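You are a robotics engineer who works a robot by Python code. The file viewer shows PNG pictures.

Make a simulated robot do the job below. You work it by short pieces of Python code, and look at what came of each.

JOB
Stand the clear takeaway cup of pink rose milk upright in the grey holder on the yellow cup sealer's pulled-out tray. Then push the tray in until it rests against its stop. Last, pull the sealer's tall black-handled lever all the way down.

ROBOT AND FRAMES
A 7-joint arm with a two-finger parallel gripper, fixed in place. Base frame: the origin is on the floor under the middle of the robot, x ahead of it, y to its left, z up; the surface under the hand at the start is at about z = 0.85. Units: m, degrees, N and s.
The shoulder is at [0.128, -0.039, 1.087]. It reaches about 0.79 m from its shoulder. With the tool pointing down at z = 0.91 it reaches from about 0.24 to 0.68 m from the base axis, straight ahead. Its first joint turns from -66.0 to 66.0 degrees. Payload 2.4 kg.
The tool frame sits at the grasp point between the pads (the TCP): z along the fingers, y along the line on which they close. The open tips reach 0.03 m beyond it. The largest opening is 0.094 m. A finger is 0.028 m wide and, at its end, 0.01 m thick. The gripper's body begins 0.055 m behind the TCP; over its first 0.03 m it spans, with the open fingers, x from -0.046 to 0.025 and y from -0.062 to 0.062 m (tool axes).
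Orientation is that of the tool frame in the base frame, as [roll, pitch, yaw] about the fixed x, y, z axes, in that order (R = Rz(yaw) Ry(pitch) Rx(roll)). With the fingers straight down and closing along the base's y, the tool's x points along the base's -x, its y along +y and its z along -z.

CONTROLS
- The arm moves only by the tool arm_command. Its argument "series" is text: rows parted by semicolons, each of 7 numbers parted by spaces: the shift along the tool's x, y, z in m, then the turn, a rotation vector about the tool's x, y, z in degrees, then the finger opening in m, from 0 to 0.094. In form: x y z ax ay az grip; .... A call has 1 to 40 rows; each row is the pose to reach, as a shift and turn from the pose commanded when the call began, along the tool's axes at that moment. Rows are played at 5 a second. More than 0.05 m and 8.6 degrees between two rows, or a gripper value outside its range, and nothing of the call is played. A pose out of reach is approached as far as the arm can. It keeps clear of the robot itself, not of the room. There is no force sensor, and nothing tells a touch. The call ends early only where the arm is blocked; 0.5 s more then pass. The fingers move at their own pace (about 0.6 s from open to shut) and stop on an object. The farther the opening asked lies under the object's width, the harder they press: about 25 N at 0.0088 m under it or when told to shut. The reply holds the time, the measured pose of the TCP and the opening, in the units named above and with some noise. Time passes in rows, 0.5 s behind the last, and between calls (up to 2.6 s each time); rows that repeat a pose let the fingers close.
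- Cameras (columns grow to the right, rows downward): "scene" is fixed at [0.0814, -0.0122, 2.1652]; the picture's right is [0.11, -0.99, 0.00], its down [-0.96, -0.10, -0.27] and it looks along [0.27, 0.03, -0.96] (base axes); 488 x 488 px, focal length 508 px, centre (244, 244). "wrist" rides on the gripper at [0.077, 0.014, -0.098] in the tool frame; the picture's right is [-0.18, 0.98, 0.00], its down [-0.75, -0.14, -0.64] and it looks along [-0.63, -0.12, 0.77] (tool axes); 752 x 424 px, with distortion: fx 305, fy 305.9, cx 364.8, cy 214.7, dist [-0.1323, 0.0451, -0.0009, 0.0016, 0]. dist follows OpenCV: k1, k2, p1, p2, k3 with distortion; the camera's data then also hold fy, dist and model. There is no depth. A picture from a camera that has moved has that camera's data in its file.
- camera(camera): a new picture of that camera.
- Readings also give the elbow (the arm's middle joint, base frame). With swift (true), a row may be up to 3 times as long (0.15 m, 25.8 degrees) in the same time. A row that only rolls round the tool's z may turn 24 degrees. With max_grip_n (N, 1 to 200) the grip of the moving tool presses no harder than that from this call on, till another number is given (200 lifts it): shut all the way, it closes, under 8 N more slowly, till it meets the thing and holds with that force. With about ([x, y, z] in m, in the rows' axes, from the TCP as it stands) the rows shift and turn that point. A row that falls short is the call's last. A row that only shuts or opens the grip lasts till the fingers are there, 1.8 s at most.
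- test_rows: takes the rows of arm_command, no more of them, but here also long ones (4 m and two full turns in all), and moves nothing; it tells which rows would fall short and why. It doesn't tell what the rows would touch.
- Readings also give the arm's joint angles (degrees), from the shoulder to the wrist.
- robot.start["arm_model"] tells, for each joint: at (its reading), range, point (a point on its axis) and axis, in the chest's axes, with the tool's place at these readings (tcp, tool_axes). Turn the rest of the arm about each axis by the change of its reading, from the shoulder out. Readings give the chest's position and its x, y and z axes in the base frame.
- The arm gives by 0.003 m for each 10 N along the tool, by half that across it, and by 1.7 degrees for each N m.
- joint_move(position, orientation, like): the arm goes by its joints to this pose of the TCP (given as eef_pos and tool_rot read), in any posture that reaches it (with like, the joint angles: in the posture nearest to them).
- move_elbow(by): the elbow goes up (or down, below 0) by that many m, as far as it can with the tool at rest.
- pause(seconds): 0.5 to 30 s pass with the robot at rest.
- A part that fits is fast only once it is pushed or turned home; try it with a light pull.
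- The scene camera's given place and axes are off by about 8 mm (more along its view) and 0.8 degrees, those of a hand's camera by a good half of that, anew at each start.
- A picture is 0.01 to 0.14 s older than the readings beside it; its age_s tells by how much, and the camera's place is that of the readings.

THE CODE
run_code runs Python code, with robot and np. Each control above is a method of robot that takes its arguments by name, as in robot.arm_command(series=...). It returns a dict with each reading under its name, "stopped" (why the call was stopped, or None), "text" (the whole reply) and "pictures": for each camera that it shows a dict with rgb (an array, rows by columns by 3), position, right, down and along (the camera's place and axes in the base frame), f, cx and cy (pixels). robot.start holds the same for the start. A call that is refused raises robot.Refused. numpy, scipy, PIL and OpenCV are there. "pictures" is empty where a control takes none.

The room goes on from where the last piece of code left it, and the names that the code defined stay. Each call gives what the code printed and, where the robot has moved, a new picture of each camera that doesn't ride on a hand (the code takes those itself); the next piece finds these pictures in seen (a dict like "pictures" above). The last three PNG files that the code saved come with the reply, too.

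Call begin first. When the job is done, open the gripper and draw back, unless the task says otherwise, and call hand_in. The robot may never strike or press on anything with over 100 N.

Request:
begin()

```text
The code runs in /workdir/runs/start0.
clock: 0.0
eef_pos: [0.4087, -0.0282, 1.2854]
tool_rot: [-180.0, 0.0, -180.0]
finger_gap: 0.0941
joint angles: [16.9, -19.0, -1.5, 81.9, 0.0, 99.7, 2.2]
elbow: [0.1434, -0.0414, 1.411]
chest position: [0.0008, -0.0002, 1.12]
chest axes: [[1.0, 0.0, 0.0], [0.0, 1.0, 0.0], [0.0, 0.0, 1.0]]
at 0 s; pictures: scene
```

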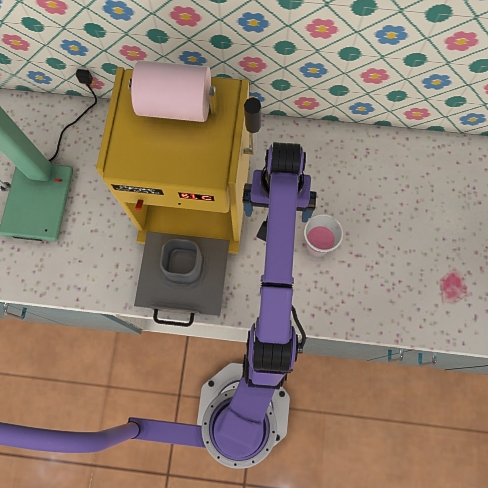

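```python
import json
from PIL import Image
for k,v in robot.start.items():
    if k!='pictures': print(k, v)
def save(p,name,s=1):
    im=Image.fromarray(p['rgb'])
    if s!=1: im=im.resize((int(im.width*s),int(im.height*s)),Image.LANCZOS)
    im.save(name)
r=robot.camera(camera='wrist')
print(r['text'])
p=r['pictures']['wrist']
print({k:v for k,v in p.items() if k!='rgb'})
save(p,'w.png',2)
s0=robot.start['pictures']['scene']
print({k:v for k,v in s0.items() if k!='rgb'})
save(s0,'s.png',3)
```

```text
stopped None
text clock: 0.0
eef_pos: [0.4087, -0.0282, 1.2854]
tool_rot: [-180.0, 0.0, -180.0]
finger_gap: 0.0941
joint angles: [16.9, -19.0, -1.5, 81.9, 0.0, 99.7, 2.2]
elbow: [0.1434, -0.0414, 1.411]
chest position: [0.0008, -0.0002, 1.12]
chest axes: [[1.0, 0.0, 0.0], [0.0, 1.0, 0.0], [0.0, 0.0, 1.0]]
clock 0.0
eef_pos [0.4087, -0.0282, 1.2854]
tool_rot [-180.0, 0.0, -180.0]
finger_gap 0.0941
joint angles [16.9, -19.0, -1.5, 81.9, 0.0, 99.7, 2.2]
elbow [0.1434, -0.0414, 1.411]
chest position [0.0008, -0.0002, 1.12]
chest axes [[1.0, 0.0, 0.0], [0.0, 1.0, 0.0], [0.0, 0.0, 1.0]]
arm_model {'at': [16.87, -19.02, -1.51, 81.86, 0.0, 99.66, 2.15], 'range': [[-64.0, 64.0], [-129.0, 129.0], [-84.0, 118.0], [2.0, 147.0], [-164.0, 164.0], [-115.0, 115.0], [-172.0, 172.0]], 'point': [[0.0, 0.0, -0.113], [0.1282, -0.0389, -0.033], [0.1282, -0.0389, 0.0], [0.147, -0.0382, 0.2918], [0.2273, -0.0352, 0.3323], [0.4074, -0.0284, 0.363], [0.4074, -0.0284, 0.3]], 'axis': [[0.0, 0.0, -1.0], [0.0, 0.0, -1.0], [-0.0375, 0.9993, 0.0], [-0.0375, 0.9993, 0.0], [0.9851, 0.037, 0.1677], [-0.0375, 0.9993, -0.0001], [0.0, -0.0001, -1.0]], 'slides': [False, False, False, False, False, False, False], 'tcp': [0.4074, -0.0284, 0.165], 'tool_axes': [[-1.0, 0.0001, 0.0], [0.0001, 1.0, -0.0001], [0.0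, -0.0001, -1.0]]}
taken
{'position': array([ 0.3294, -0.0131,  1.3825]), 'right': array([1.841e-01, 9.829e-01, 8.000e-04]), 'down': array([ 0.7534, -0.1416,  0.6421]), 'along': array([ 0.6313, -0.1175, -0.7666]), 'f': 305.0, 'cx': 364.8, 'cy': 214.7, 'fy': 305.9, 'dist': array([-0.1323,  0.0451, -0.0009,  0.0016,  0.    ]), 'model': 'radial', 'age_s': 0.046}
{'position': array([ 0.0814, -0.0122,  2.1652]), 'right': array([ 0.108 , -0.9942,  0.    ]), 'down': array([-0.9566, -0.1039, -0.2722]), 'along': array([ 0.2706,  0.0294, -0.9622]), 'f': 507.7, 'cx': 244.0, 'cy': 244.0, 'age_s': 0.023}
at 0 s; pictures: w.png, s.png
```

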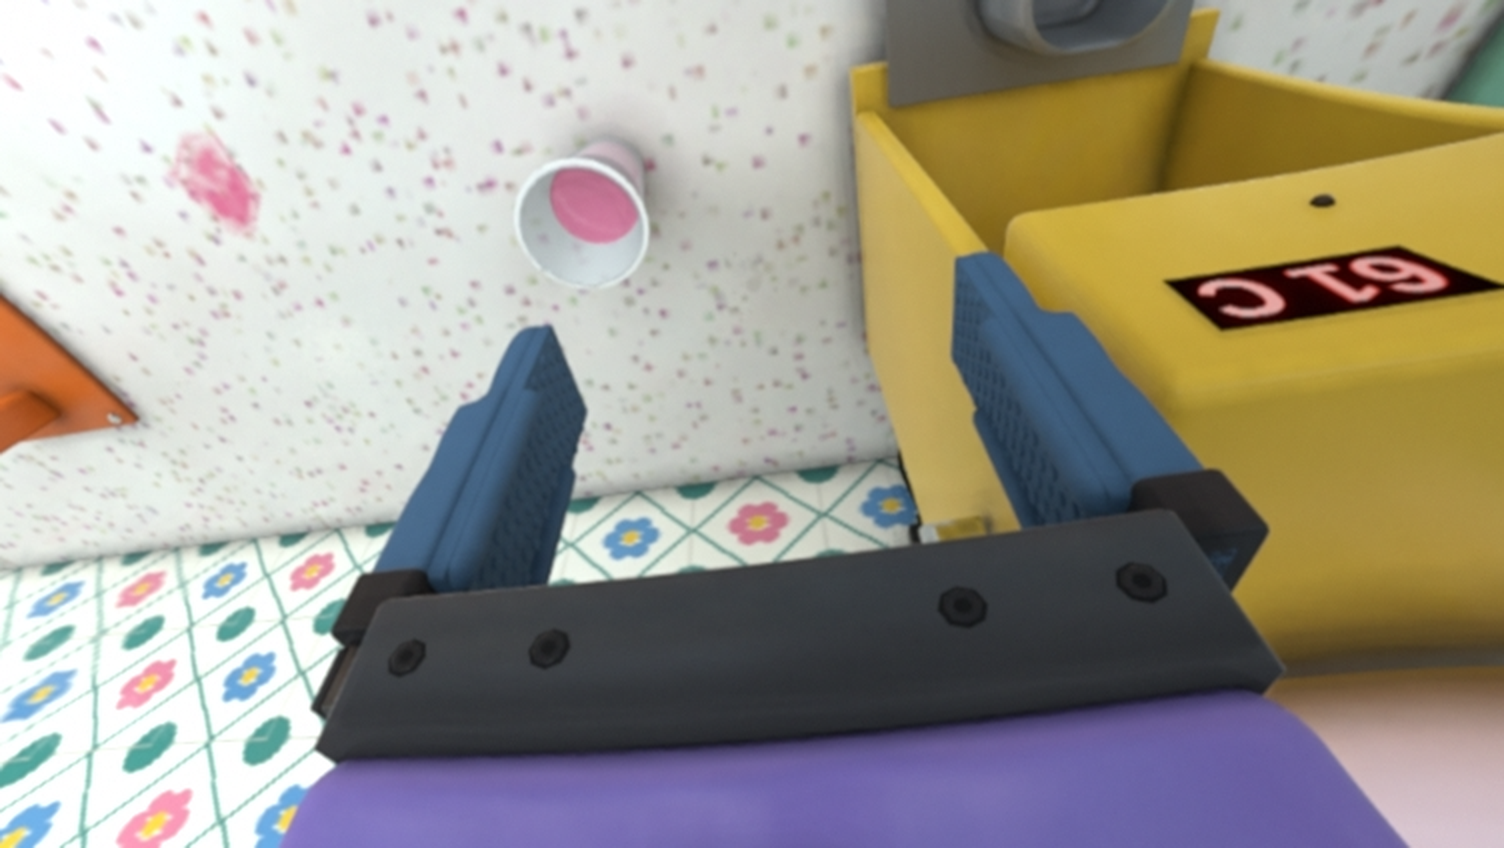

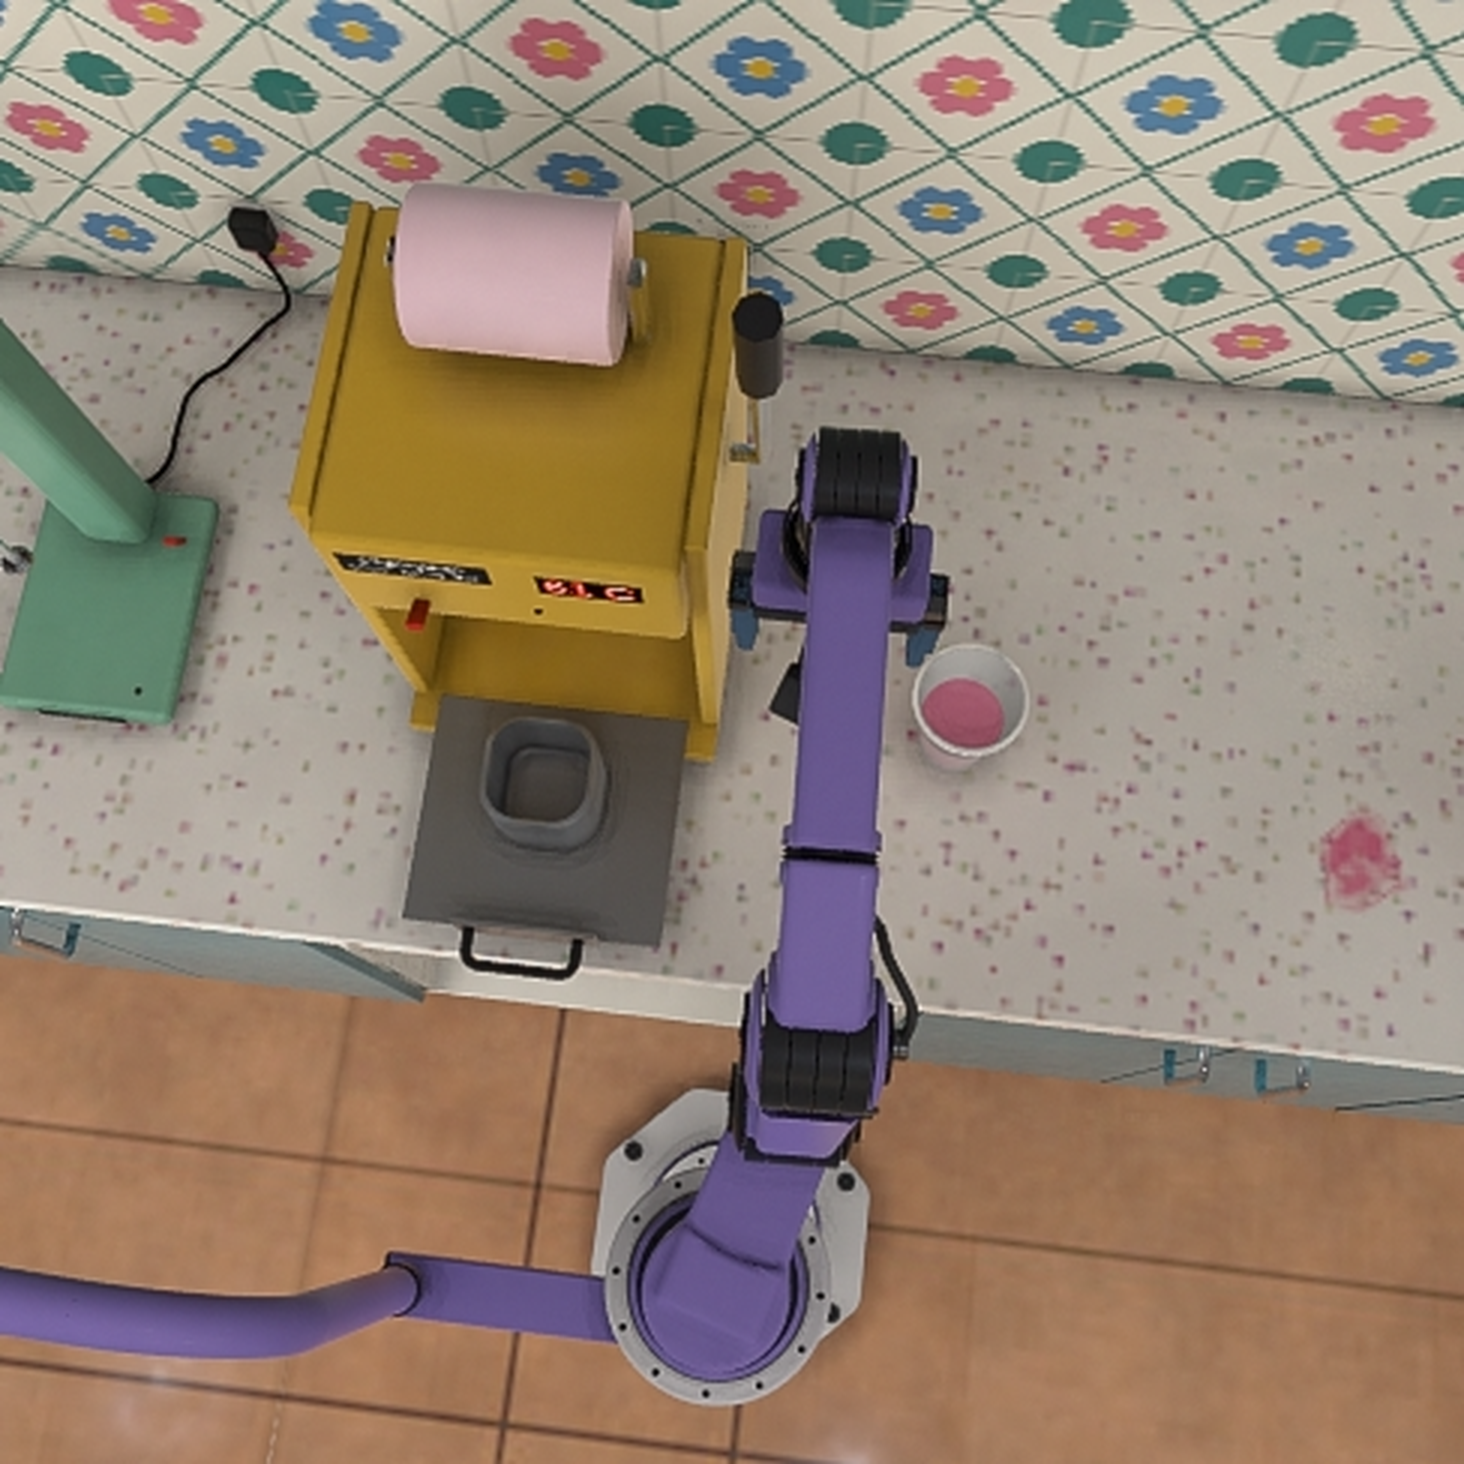

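```python
import cv2
from scipy.spatial.transform import Rotation as Rot
from scipy.optimize import least_squares
np.set_printoptions(precision=4,suppress=True)
def K(p): return np.array([[p['f'],0,p['cx']],[0,p.get('fy',p['f']),p['cy']],[0,0,1.]])
def D(p): return np.array(p.get('dist',np.zeros(5)),float)
def Rc(p):
    M=np.array([p['right'],p['down'],p['along']]).T
    u,_,vt=np.linalg.svd(M); return u@vt
def ray(p,uv):
    n=cv2.undistortPointsIter(np.array([[uv]],float),K(p),D(p),None,None,(3,100,1e-9))[0,0]
    d=Rc(p)@np.array([n[0],n[1],1]); return np.array(p['position']),d/np.linalg.norm(d)
def proj(p,X):
    X=np.atleast_2d(np.array(X,float)); c=(X-p['position'])@Rc(p)
    return cv2.projectPoints(c,np.zeros(3),np.zeros(3),K(p),D(p))[0][:,0]
def onz(p,uv,z):
    o,d=ray(p,uv); return o+d*(z-o[2])/d[2]
def onax(p,uv,ax,z):
    o,d=ray(p,uv); return o+d*(z-o[ax])/d[ax]
def tri(*obs):
    A=np.zeros((3,3));b=np.zeros(3);rs=[]
    for p,uv in obs:
        o,d=ray(p,uv);M=np.eye(3)-np.outer(d,d);A+=M;b+=M@o;rs.append((o,M))
    X=np.linalg.solve(A,b)
    return X,np.array([np.linalg.norm(M@(X-o)) for o,M in rs])
w0=p
S=lambda u,v,s=3:((u+.5)/s-.5,(v+.5)/s-.5)
W=lambda u,v:S(u,v,2)
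print('cup rim',tri((s0,S(970,700)),(w0,W(582,222))))
print('milk',tri((s0,S(962,713)),(w0,W(594,205))))
print('stain',tri((s0,S(1360,860)),(w0,W(215,180))))
print('tray back right',tri((s0,S(687,720)),(w0,W(890,107))))
print('base FR',tri((s0,S(714,760)),(w0,W(852,68))))
print('dot',tri((s0,S(538,611)),(w0,W(1322,201))))
print('disp',tri((s0,S(641,605)),(w0,W(1165,281))))
for n,uv in dict(FL=(403,917),FR=(658,945),BL=(441,697),BR=(687,720),hl=(465,965),hr=(578,975)).items(): print(n,onz(s0,S(*uv),0.89))
print(onz(s0,S(900,1010),0.85),onz(s0,S(900,350),0.85))
```

```text
cup rim (array([ 0.5043, -0.1814,  0.8501]), array([0.0008, 0.0008]))
milk (array([ 0.5084, -0.1818,  0.7947]), array([0.0009, 0.0009]))
stain (array([ 0.4012, -0.5472,  0.8042]), array([0.0054, 0.0054]))
tray back right (array([0.4144, 0.061 , 1.0145]), array([0.0028, 0.0028]))
base FR (array([0.3902, 0.0399, 1.0027]), array([0.0066, 0.0066]))
dot (array([0.4197, 0.1562, 1.2063]), array([0.0015, 0.0015]))
disp (array([0.4166, 0.0847, 1.2452]), array([0.0022, 0.0022]))
FL [0.2501 0.2854 0.89  ]
FR [0.2499 0.0693 0.89  ]
BL [0.445  0.2846 0.89  ]
BR [0.4474 0.0679 0.89  ]
hl [0.2159 0.2273 0.89  ]
hr [0.2179 0.1325 0.89  ]
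[ 0.2224 -0.1402  0.85  ] [ 0.851  -0.0909  0.85  ]
at 0 s; pictures: none, as the robot has not moved
```

```python
def E(rpy): return Rot.from_euler('xyz',rpy,degrees=True).as_matrix()
def toE(R): return Rot.from_matrix(R).as_euler('xyz',degrees=True)
st=dict(p=np.array(robot.start['eef_pos']),R=E(robot.start['tool_rot']),g=0.094,last=robot.start)
def show(r):
    print('t',r['clock'],'pos',r['eef_pos'],'rot',r['tool_rot'],'gap',r['finger_gap'],'q',r['joint angles'],'elb',r['elbow'],'stopped',r['stopped'])
def sync(r):
    st['p']=np.array(r['eef_pos']);st['R']=E(r['tool_rot']);st['last']=r
def rows_for(poses,p0=None,R0=None):
    p0=st['p'] if p0 is None else p0; R0=st['R'] if R0 is None else R0
    out=[]
    for p,R,g in poses:
        d=R0.T@(p-p0); rv=Rot.from_matrix(R0.T@R).as_rotvec(degrees=True)
        out.append(' '.join('%.5f'%x for x in [*d,*rv,g]))
    return '; '.join(out)
def interp(p0,R0,p1,R1,g,step=0.03,ang=6,ease=False):
    rv=Rot.from_matrix(R0.T@R1).as_rotvec()
    k=1.5 if ease else 1
    n=max(1,int(np.ceil(k*max(np.linalg.norm(p1-p0)/step,np.degrees(np.linalg.norm(rv))/ang))))
    ts=np.arange(1,n+1)/n
    if ease: ts=ts*ts*(3-2*ts)
    return [(p0+(p1-p0)*t,R0@Rot.from_rotvec(rv*t).as_matrix(),g) for t in ts]
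def play(poses,quiet=False,**kw):
    for i in range(0,len(poses),40):
        ch=poses[i:i+40]
        r=robot.arm_command(series=rows_for(ch),**kw)
        st['last']=r
        st['p'],st['R'],st['g']=ch[-1][0].copy(),ch[-1][1].copy(),ch[-1][2]
        e=np.array(r['eef_pos'])-st['p']; ea=np.degrees(Rot.from_matrix(st['R'].T@E(r['tool_rot'])).magnitude())
        if r['stopped']:
            print('STOPPED',r['text']); sync(r); return r
    if not quiet: show(r); print('   err',e,'ang %.2f'%ea)
    return r
def goto(p=None,R=None,g=None,step=0.03,ang=6,ease=False,hold=0,quiet=False,**kw):
    p=st['p'] if p is None else np.array(p,float); R=st['R'] if R is None else R; g=st['g'] if g is None else g
    ps=interp(st['p'],st['R'],p,R,g,step,ang,ease)
    return play(ps+[ps[-1]]*hold,quiet=quiet,**kw)
def test(way):
    ps=[];p,R=st['p'],st['R']
    for p1,R1 in way:
        p1=np.array(p1,float); ps+=interp(p,R,p1,R1,st['g'],0.15,25);p,R=p1,R1
    r=robot.test_rows(series=rows_for(ps)); print(len(ps),'rows:',r['text']); return r
pics={}
def snap(name,s=2,cam='wrist'):
    r=robot.camera(camera=cam); p=r['pictures'][cam]; p['eef']=np.array(r['eef_pos']);p['rot']=np.array(r['tool_rot']); pics[name]=p; save(p,name+'.png',s); return p
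def tool(yaw,pitch,roll=0):
    # fingers point toward azimuth yaw, pitch deg below horizontal; camera (tool +x) on top / away when pitch<90
    a=np.radians(yaw);b=np.radians(pitch)
    z=np.array([np.cos(a)*np.cos(b),np.sin(a)*np.cos(b),-np.sin(b)])
    y=np.array([np.sin(a),-np.cos(a),0]); x=np.cross(y,z)
    return np.array([x,y,z]).T@Rot.from_euler('z',roll,degrees=True).as_matrix()
Rdown=E([180,0,180])
print(tool(0,90,180),Rdown)
goto([0.36,-0.20,1.29])
snap('w1')
goto([0.36,-0.30,1.20],Rot.from_euler('z',45,degrees=True).as_matrix()@Rdown)
snap('w2')
```

```text
[[-1. -0.  0.]
 [-0.  1.  0.]
 [-0. -0. -1.]] [[-1.  0.  0.]
 [ 0.  1.  0.]
 [ 0.  0. -1.]]
t 1.7 pos [0.3597, -0.204, 1.2889] rot [179.9, 0.0, -180.0] gap 0.0941 q [37.8, -12.1, -0.8, 80.1, 0.1, 100.7, -25.7] elb [0.1273, -0.0922, 1.4144] stopped None
   err [-0.0003 -0.004  -0.0011] ang 0.10
Traceback (most recent call last):
  File "code3", line 55, in <module>
    snap('w1')
    ~~~~^^^^^^
  File "code3", line 45, in snap
    r=robot.camera(camera=cam); p=r['pictures'][cam]; p['eef']=np.array(r['eef_pos']);p['rot']=np.array(r['tool_rot']); pics[name]=p; save(p,name+'.png',s); return p
                                                                        ~^^^^^^^^^^^
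KeyError: 'eef_pos'
at 2 s; pictures: scene
```

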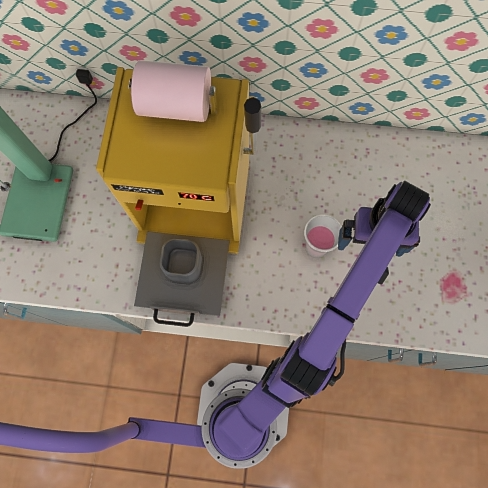

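```python
def snap(name,s=2,cam='wrist'):
    r=robot.camera(camera=cam); p=r['pictures'][cam]; p['eef']=np.array(st['last']['eef_pos']);p['rot']=np.array(st['last']['tool_rot']); pics[name]=p; save(p,name+'.png',s); return p
pics['w0']=w0;pics['s0']=s0
pics['s1']=seen['scene']; save(seen['scene'],'s1.png',3)
show(robot.pause(seconds=0.5))
snap('w1')
goto([0.36,-0.25,1.22],Rot.from_euler('z',60,degrees=True).as_matrix()@Rdown,hold=2)
snap('w2')
```

```text
t 2.2 pos [0.3599, -0.2035, 1.2888] rot [-180.0, 0.0, -180.0] gap 0.0941 q [37.7, -12.1, -0.8, 80.2, 0.0, 100.7, -25.6] elb [0.1273, -0.0922, 1.4144] stopped None
t 4.7 pos [0.36, -0.252, 1.2202] rot [179.9, 0.2, -119.8] gap 0.0941 q [50.5, -21.9, 3.1, 90.7, 0.2, 86.3, -88.9] elb [0.1223, -0.1248, 1.4105] stopped None
   err [ 0.     -0.002   0.0002] ang 0.30
at 5 s; pictures: scene, s1.png, w1.png, w2.png
```

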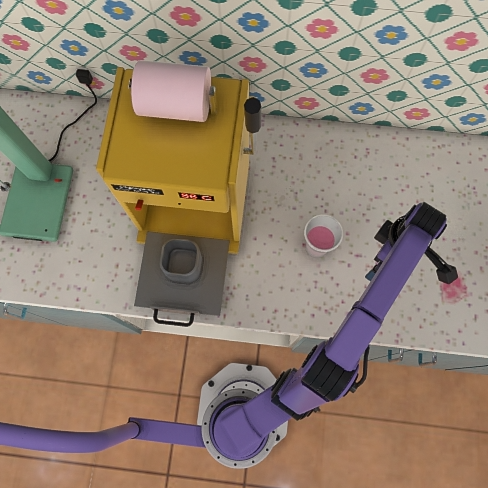

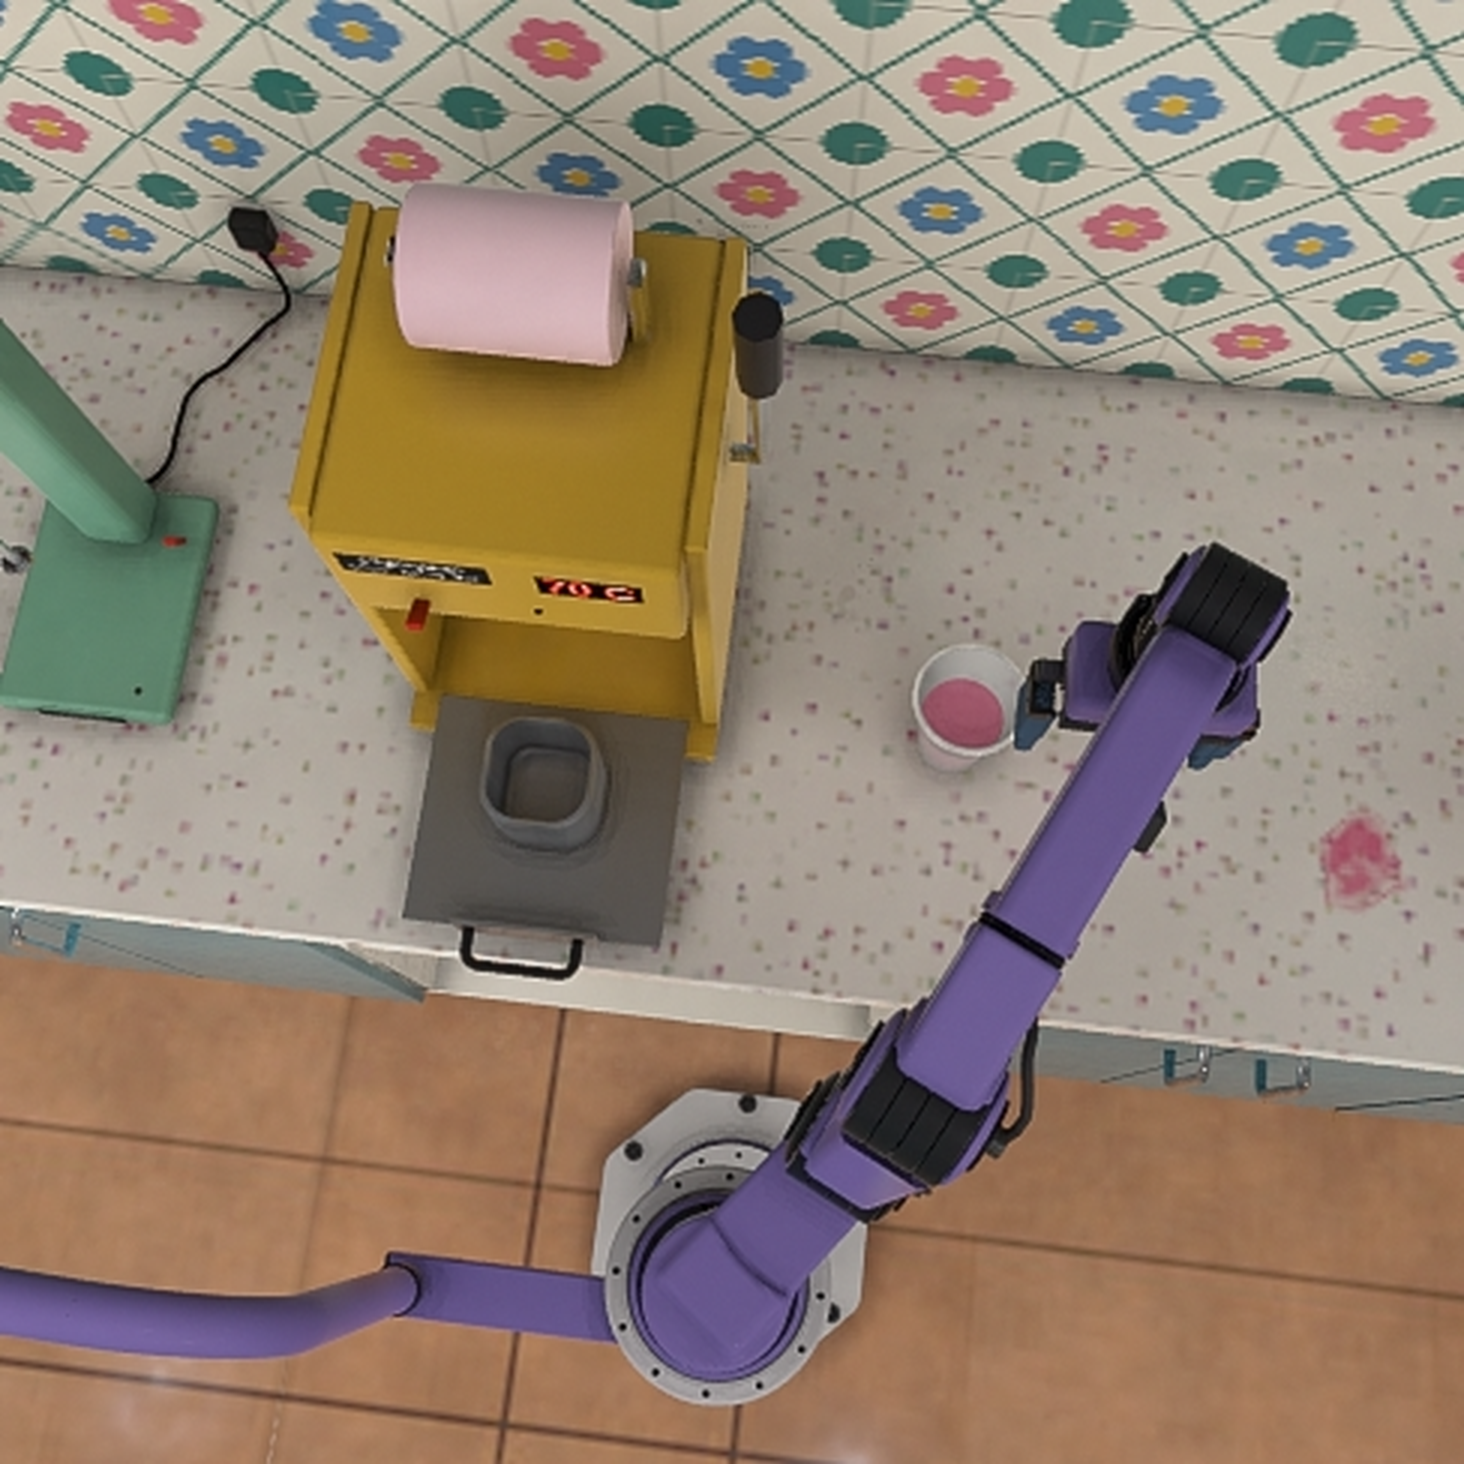

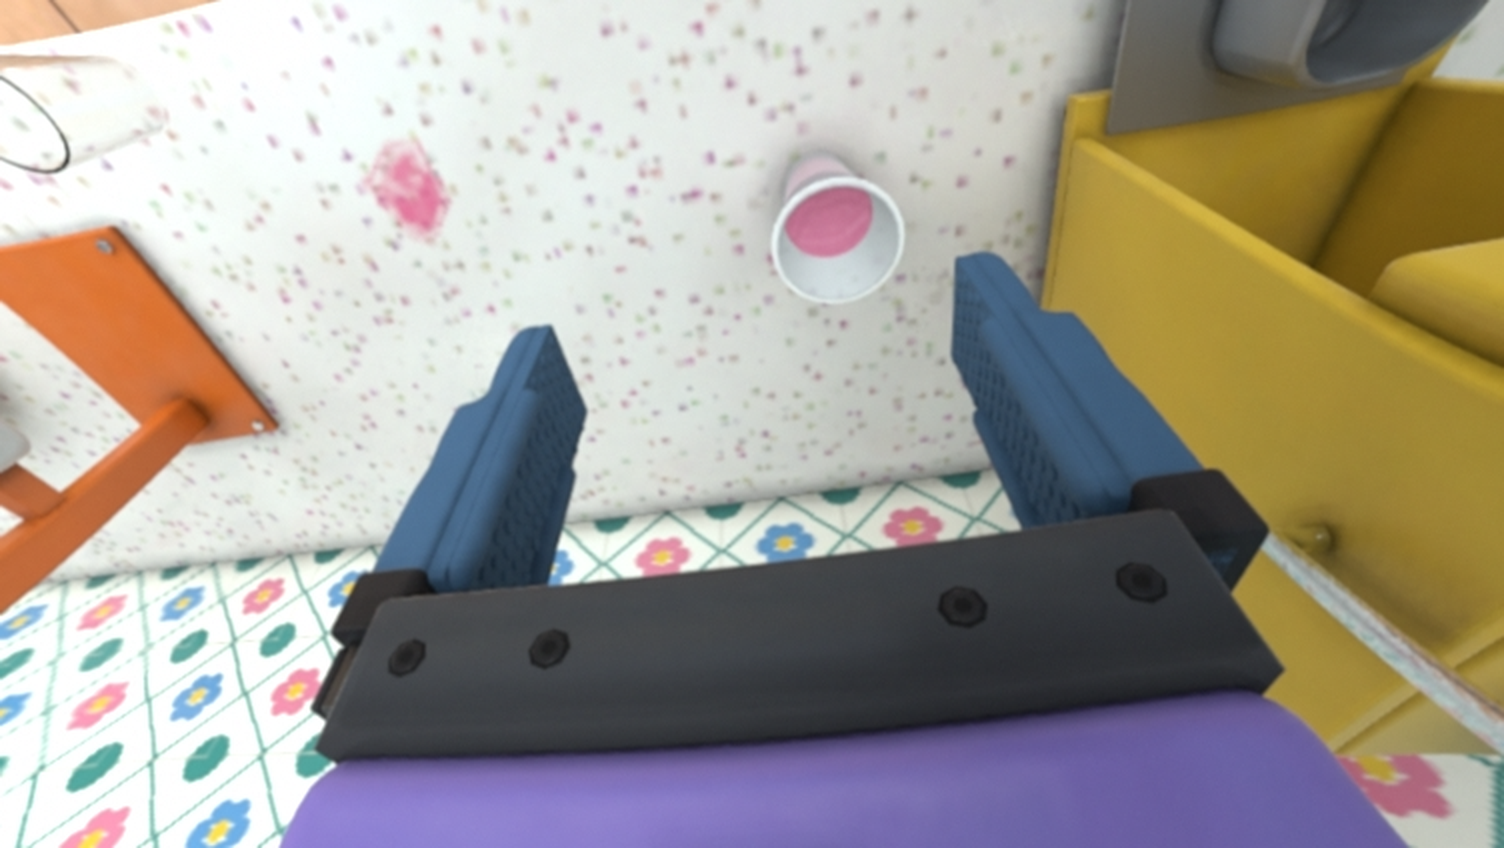

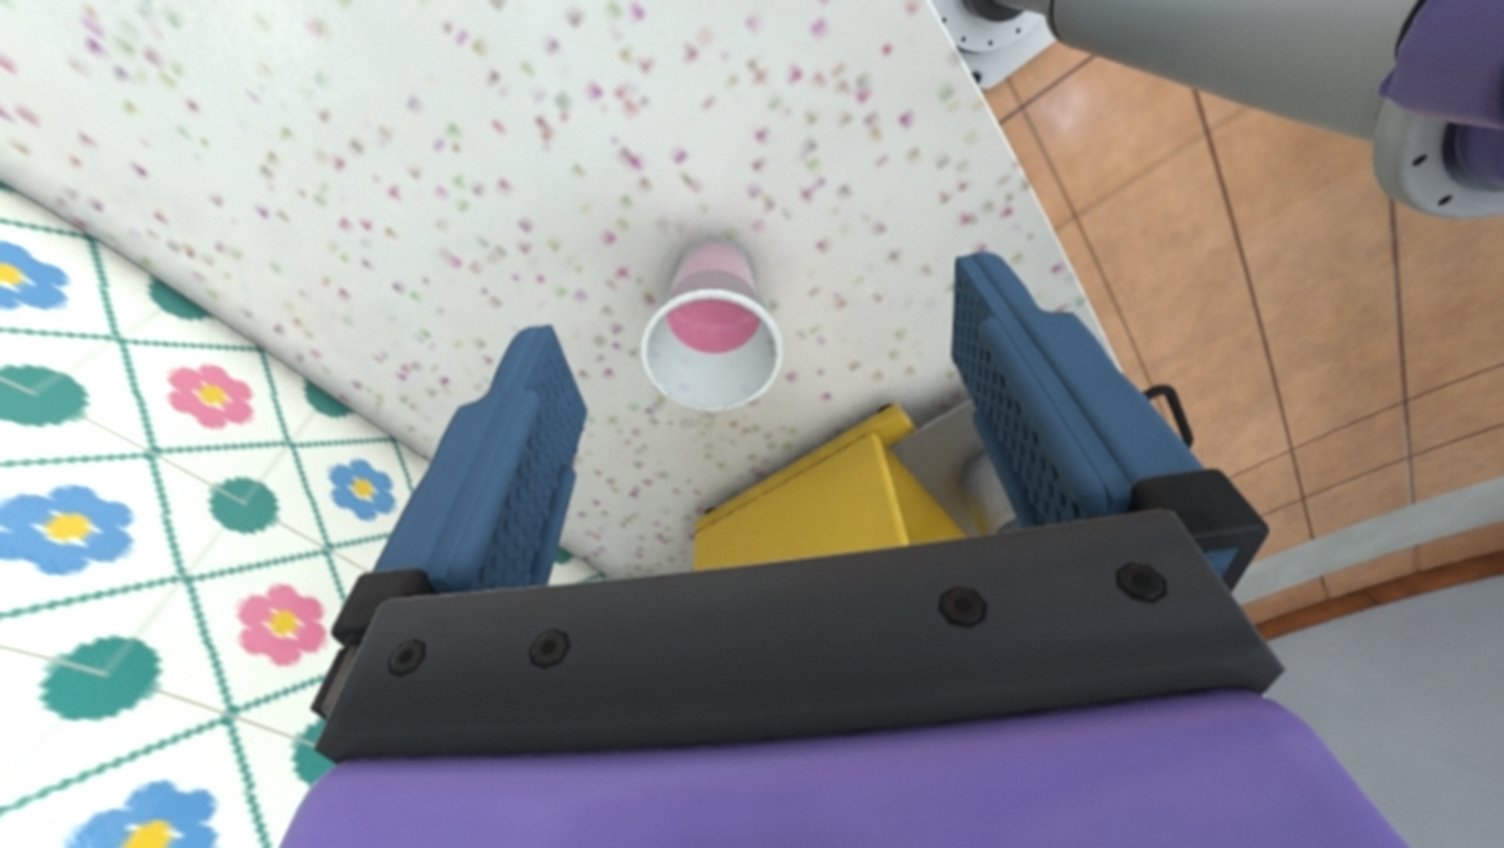

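```python
pics['s2']=seen['scene']
test([([0.38,-0.22,1.25],tool(60,50,180))])
goto([0.38,-0.22,1.25],tool(60,50,180),hold=2)
snap('w3')
goto([0.30,-0.12,1.22],tool(50,62,180),hold=2)
snap('w4')
```

```text
2 rows: every row is in reach
t 6.7 pos [0.3778, -0.2196, 1.2495] rot [-179.8, 39.8, -119.9] gap 0.0941 q [53.3, -9.7, 5.2, 91.6, 38.6, 93.2, -104.9] elb [0.1198, -0.1418, 1.41] stopped None
   err [-0.0022  0.0004 -0.0005] ang 0.25
t 8.3 pos [0.2978, -0.1177, 1.2194] rot [180.0, 28.1, -130.1] gap 0.0941 q [44.9, -11.1, -24.8, 120.4, 28.2, 82.2, -87.1] elb [0.0109, -0.0388, 1.3975] stopped None
   err [-0.0022  0.0023 -0.0006] ang 0.14
at 8 s; pictures: scene, w3.png, w4.png
```

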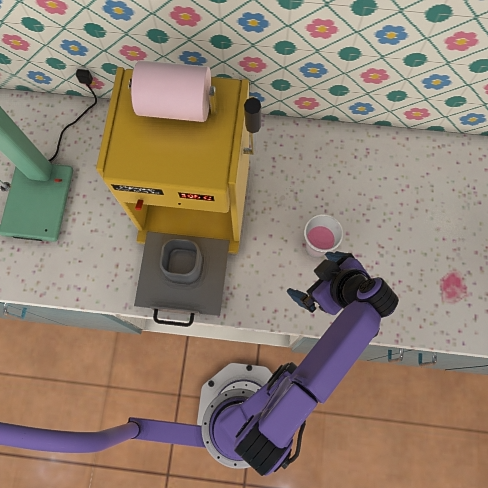

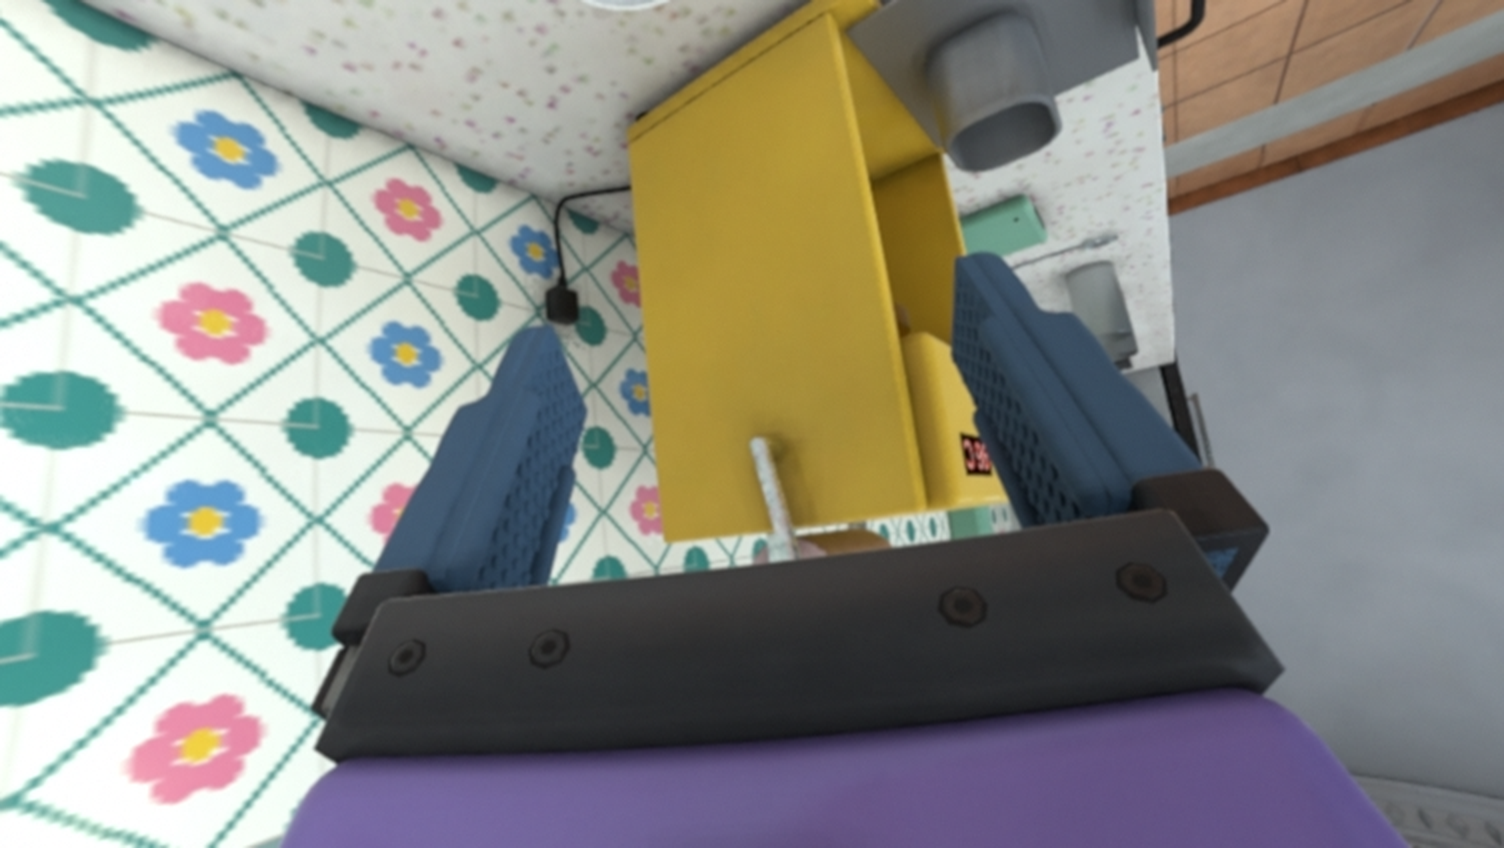

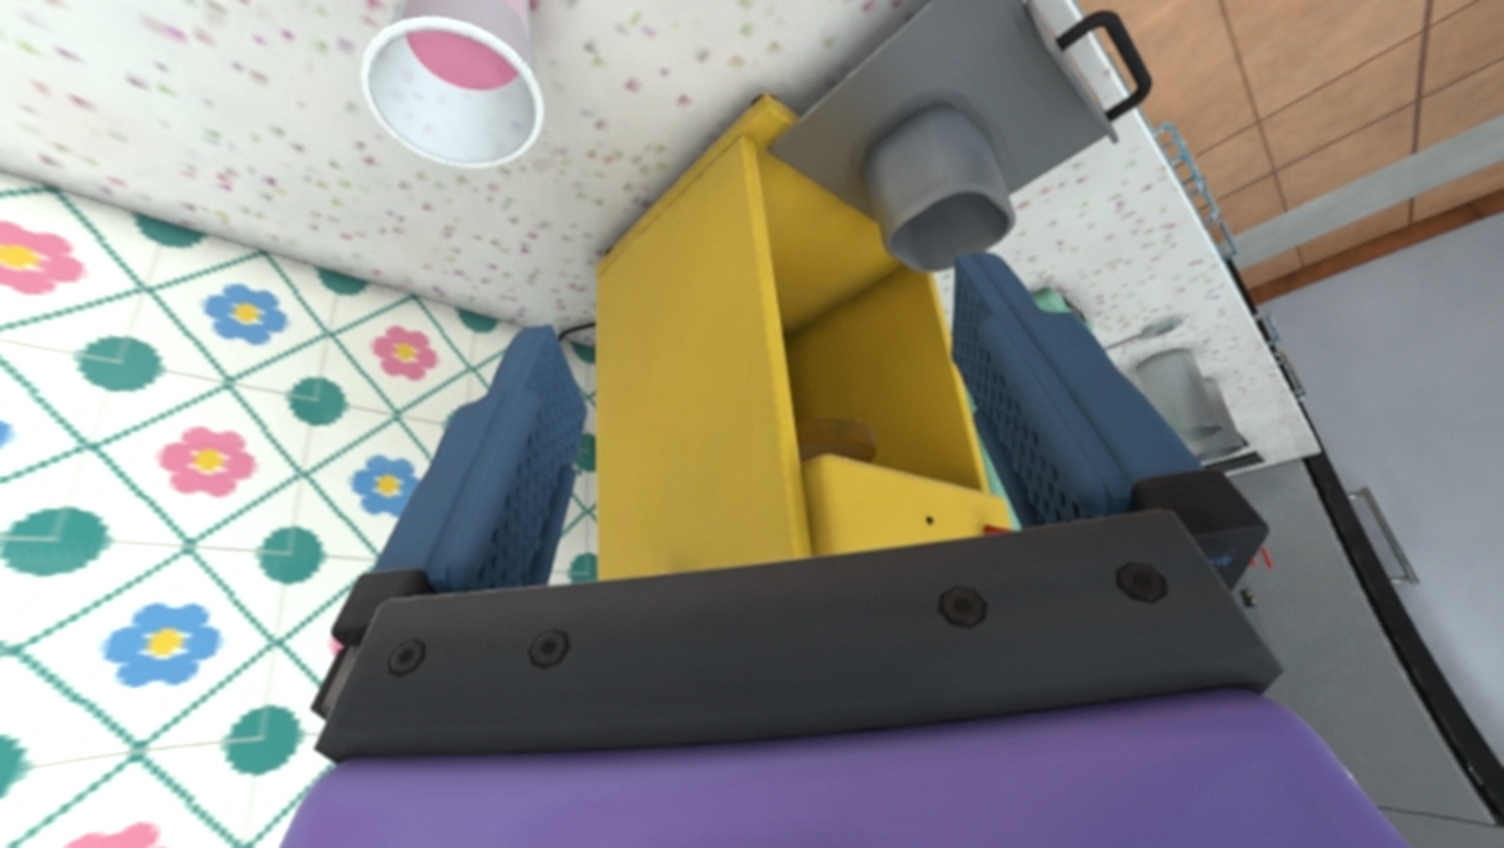

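```python
def rect(p,z=0.85,x0=0.2,x1=0.85,y0=-0.65,y1=0.1,res=0.001):
    xs=np.arange(x1,x0,-res);ys=np.arange(y1,y0,-res)
    X,Y=np.meshgrid(xs,ys,indexing='ij');P=np.stack([X,Y,np.full_like(X,z)],-1).reshape(-1,3)
    c=(P-p['position'])@Rc(p); n=c[:,:2]/c[:,2:]; r2=(n**2).sum(1); k1,k2,p1,p2,k3=D(p)
    f=1+k1*r2+k2*r2**2
    u=(n[:,0]*f+2*p1*n[:,0]*n[:,1]+p2*(r2+2*n[:,0]**2))*p['f']+p['cx']
    v=(n[:,1]*f+p1*(r2+2*n[:,1]**2)+2*p2*n[:,0]*n[:,1])*p.get('fy',p['f'])+p['cy']
    u[c[:,2]<0.01]=-100
    return cv2.remap(p['rgb'],u.reshape(X.shape).astype('f4'),v.reshape(X.shape).astype('f4'),cv2.INTER_CUBIC)
ims=[rect(pics[k]) for k in ['w0','w1','w2','s0']]
Image.fromarray(np.vstack([np.hstack(ims[:2]),np.hstack(ims[2:])])).save('rect.png')
for k in ['w0','w1','w2','w3','w4']:
    p=pics[k]
    Rt=E(p['rot']) if 'rot' in p else Rdown; e=p.get('eef',np.array(robot.start['eef_pos']))
    print(k,Rt.T@(p['position']-e),Rt.T@p['along'],Rt.T@p['right'])
print('cup rim',tri((pics['w1'],W(838,240)),(w0,W(582,222)),(pics['w2'],W(712,349)),(pics['w4'],W(453,91))))
```

```text
w0 [ 0.0793  0.0151 -0.0971] [-0.6313 -0.1175  0.7666] [-0.1841  0.9829 -0.0008]
w1 [ 0.0758  0.0148 -0.0979] [-0.6295 -0.1205  0.7676] [-0.1845  0.9828  0.0029]
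w2 [ 0.0756  0.0142 -0.0974] [-0.6323 -0.1178  0.7657] [-0.1829  0.9831  0.0002]
w3 [ 0.076   0.0136 -0.0976] [-0.6327 -0.1171  0.7655] [-0.1846  0.9828 -0.0022]
w4 [ 0.0773  0.0142 -0.1   ] [-0.6311 -0.1175  0.7667] [-0.1845  0.9829 -0.0013]
cup rim (array([ 0.4672, -0.1462,  0.9627]), array([0.0025, 0.0007, 0.0015, 0.0027]))
at 8 s; pictures: rect.png
```

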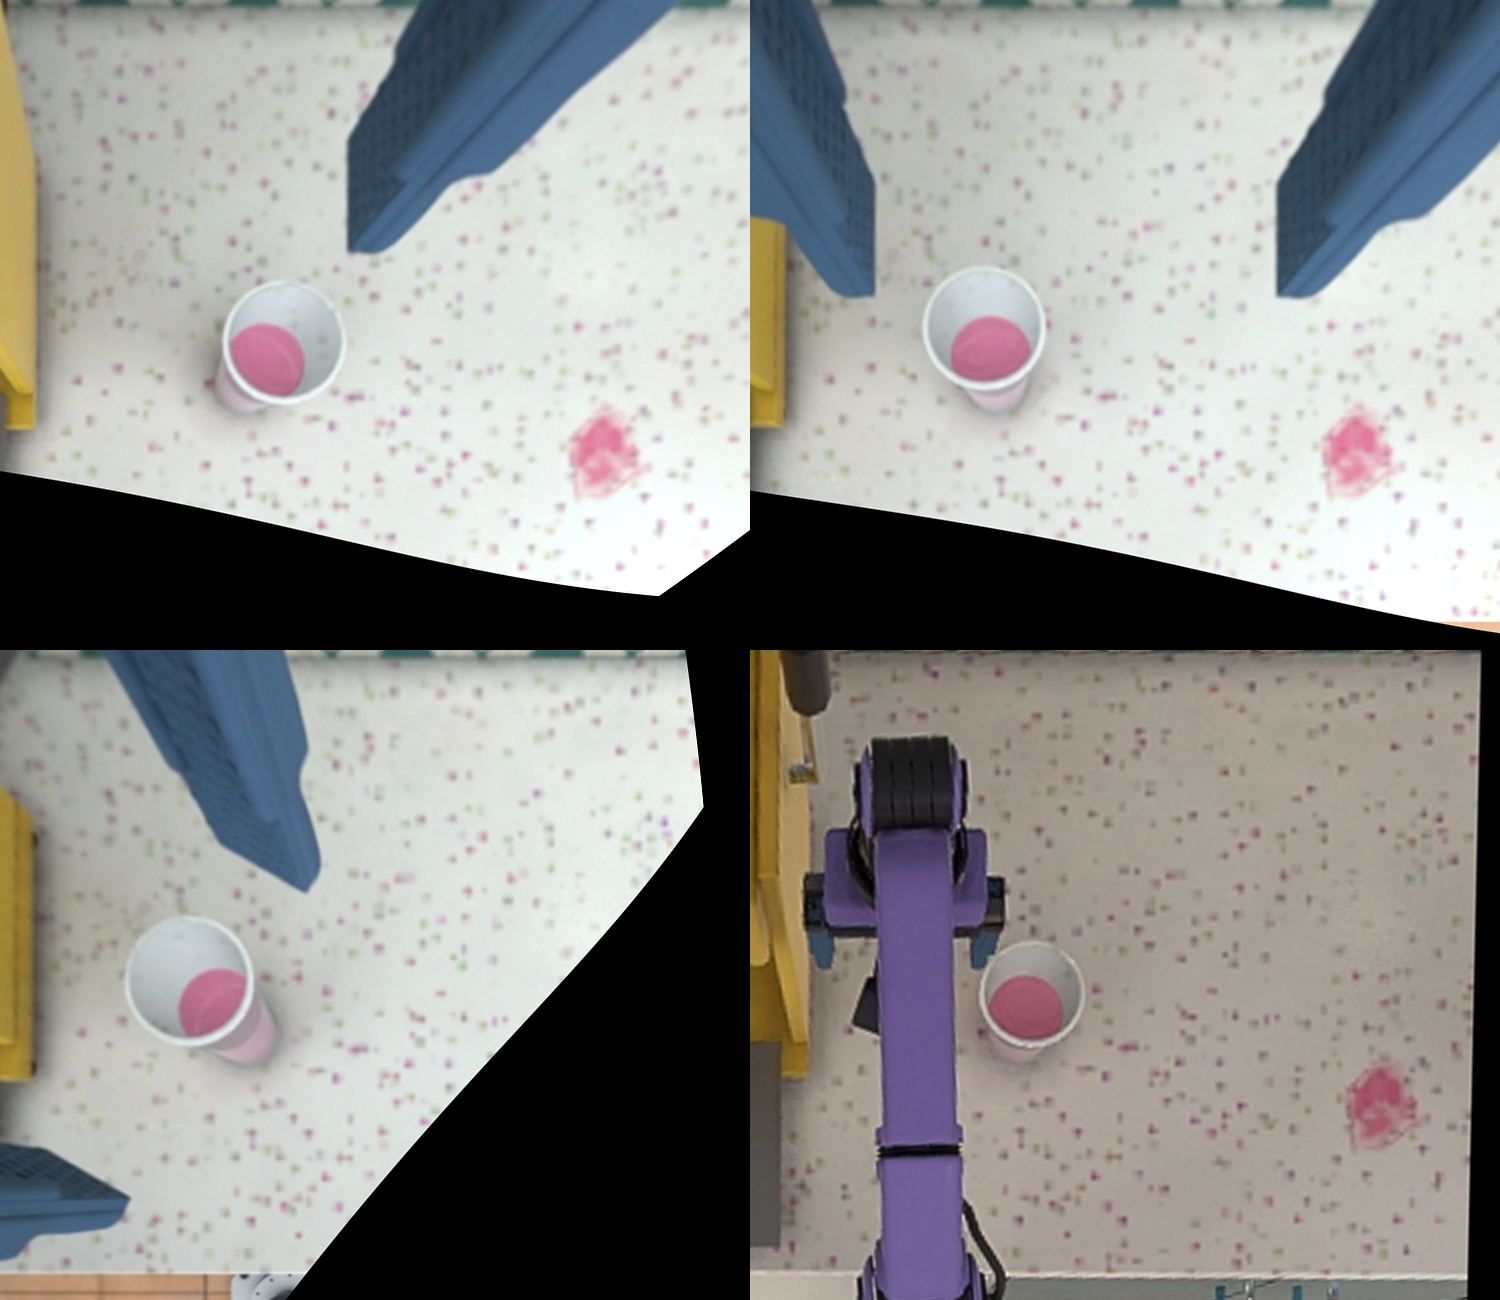

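```python
goto([0.27,0.02,1.22],tool(25,88,180),hold=2)
snap('w5')
goto([0.28,0.17,1.17],tool(0,90,180),hold=2)
snap('w6')
goto([0.27,0.22,1.17],tool(-25,85,180),hold=2)
snap('w7')
```

```text
t 10.1 pos [0.2692, 0.0189, 1.221] rot [-179.8, 2.1, -155.0] gap 0.0941 q [-2.2, -3.2, -33.4, 120.3, 0.5, 91.1, -19.5] elb [-0.0028, -0.0097, 1.3795] stopped None
   err [-0.0008 -0.0011  0.001 ] ang 0.22
t 11.9 pos [0.2785, 0.1702, 1.17] rot [-180.0, -0.1, -179.9] gap 0.0941 q [-33.3, 3.3, -20.1, 123.1, 0.1, 77.1, 29.9] elb [0.0472, 0.0342, 1.4018] stopped None
   err [-0.0015  0.0002  0.    ] ang 0.14
t 13.5 pos [0.2694, 0.2197, 1.1716] rot [-179.9, 4.9, 155.1] gap 0.0941 q [-47.0, 8.8, -17.1, 120.8, -4.6, 74.3, 64.4] elb [0.0434, 0.0586, 1.4083] stopped None
   err [-0.0006 -0.0003  0.0016] ang 0.17
at 14 s; pictures: scene, w5.png, w6.png, w7.png
```

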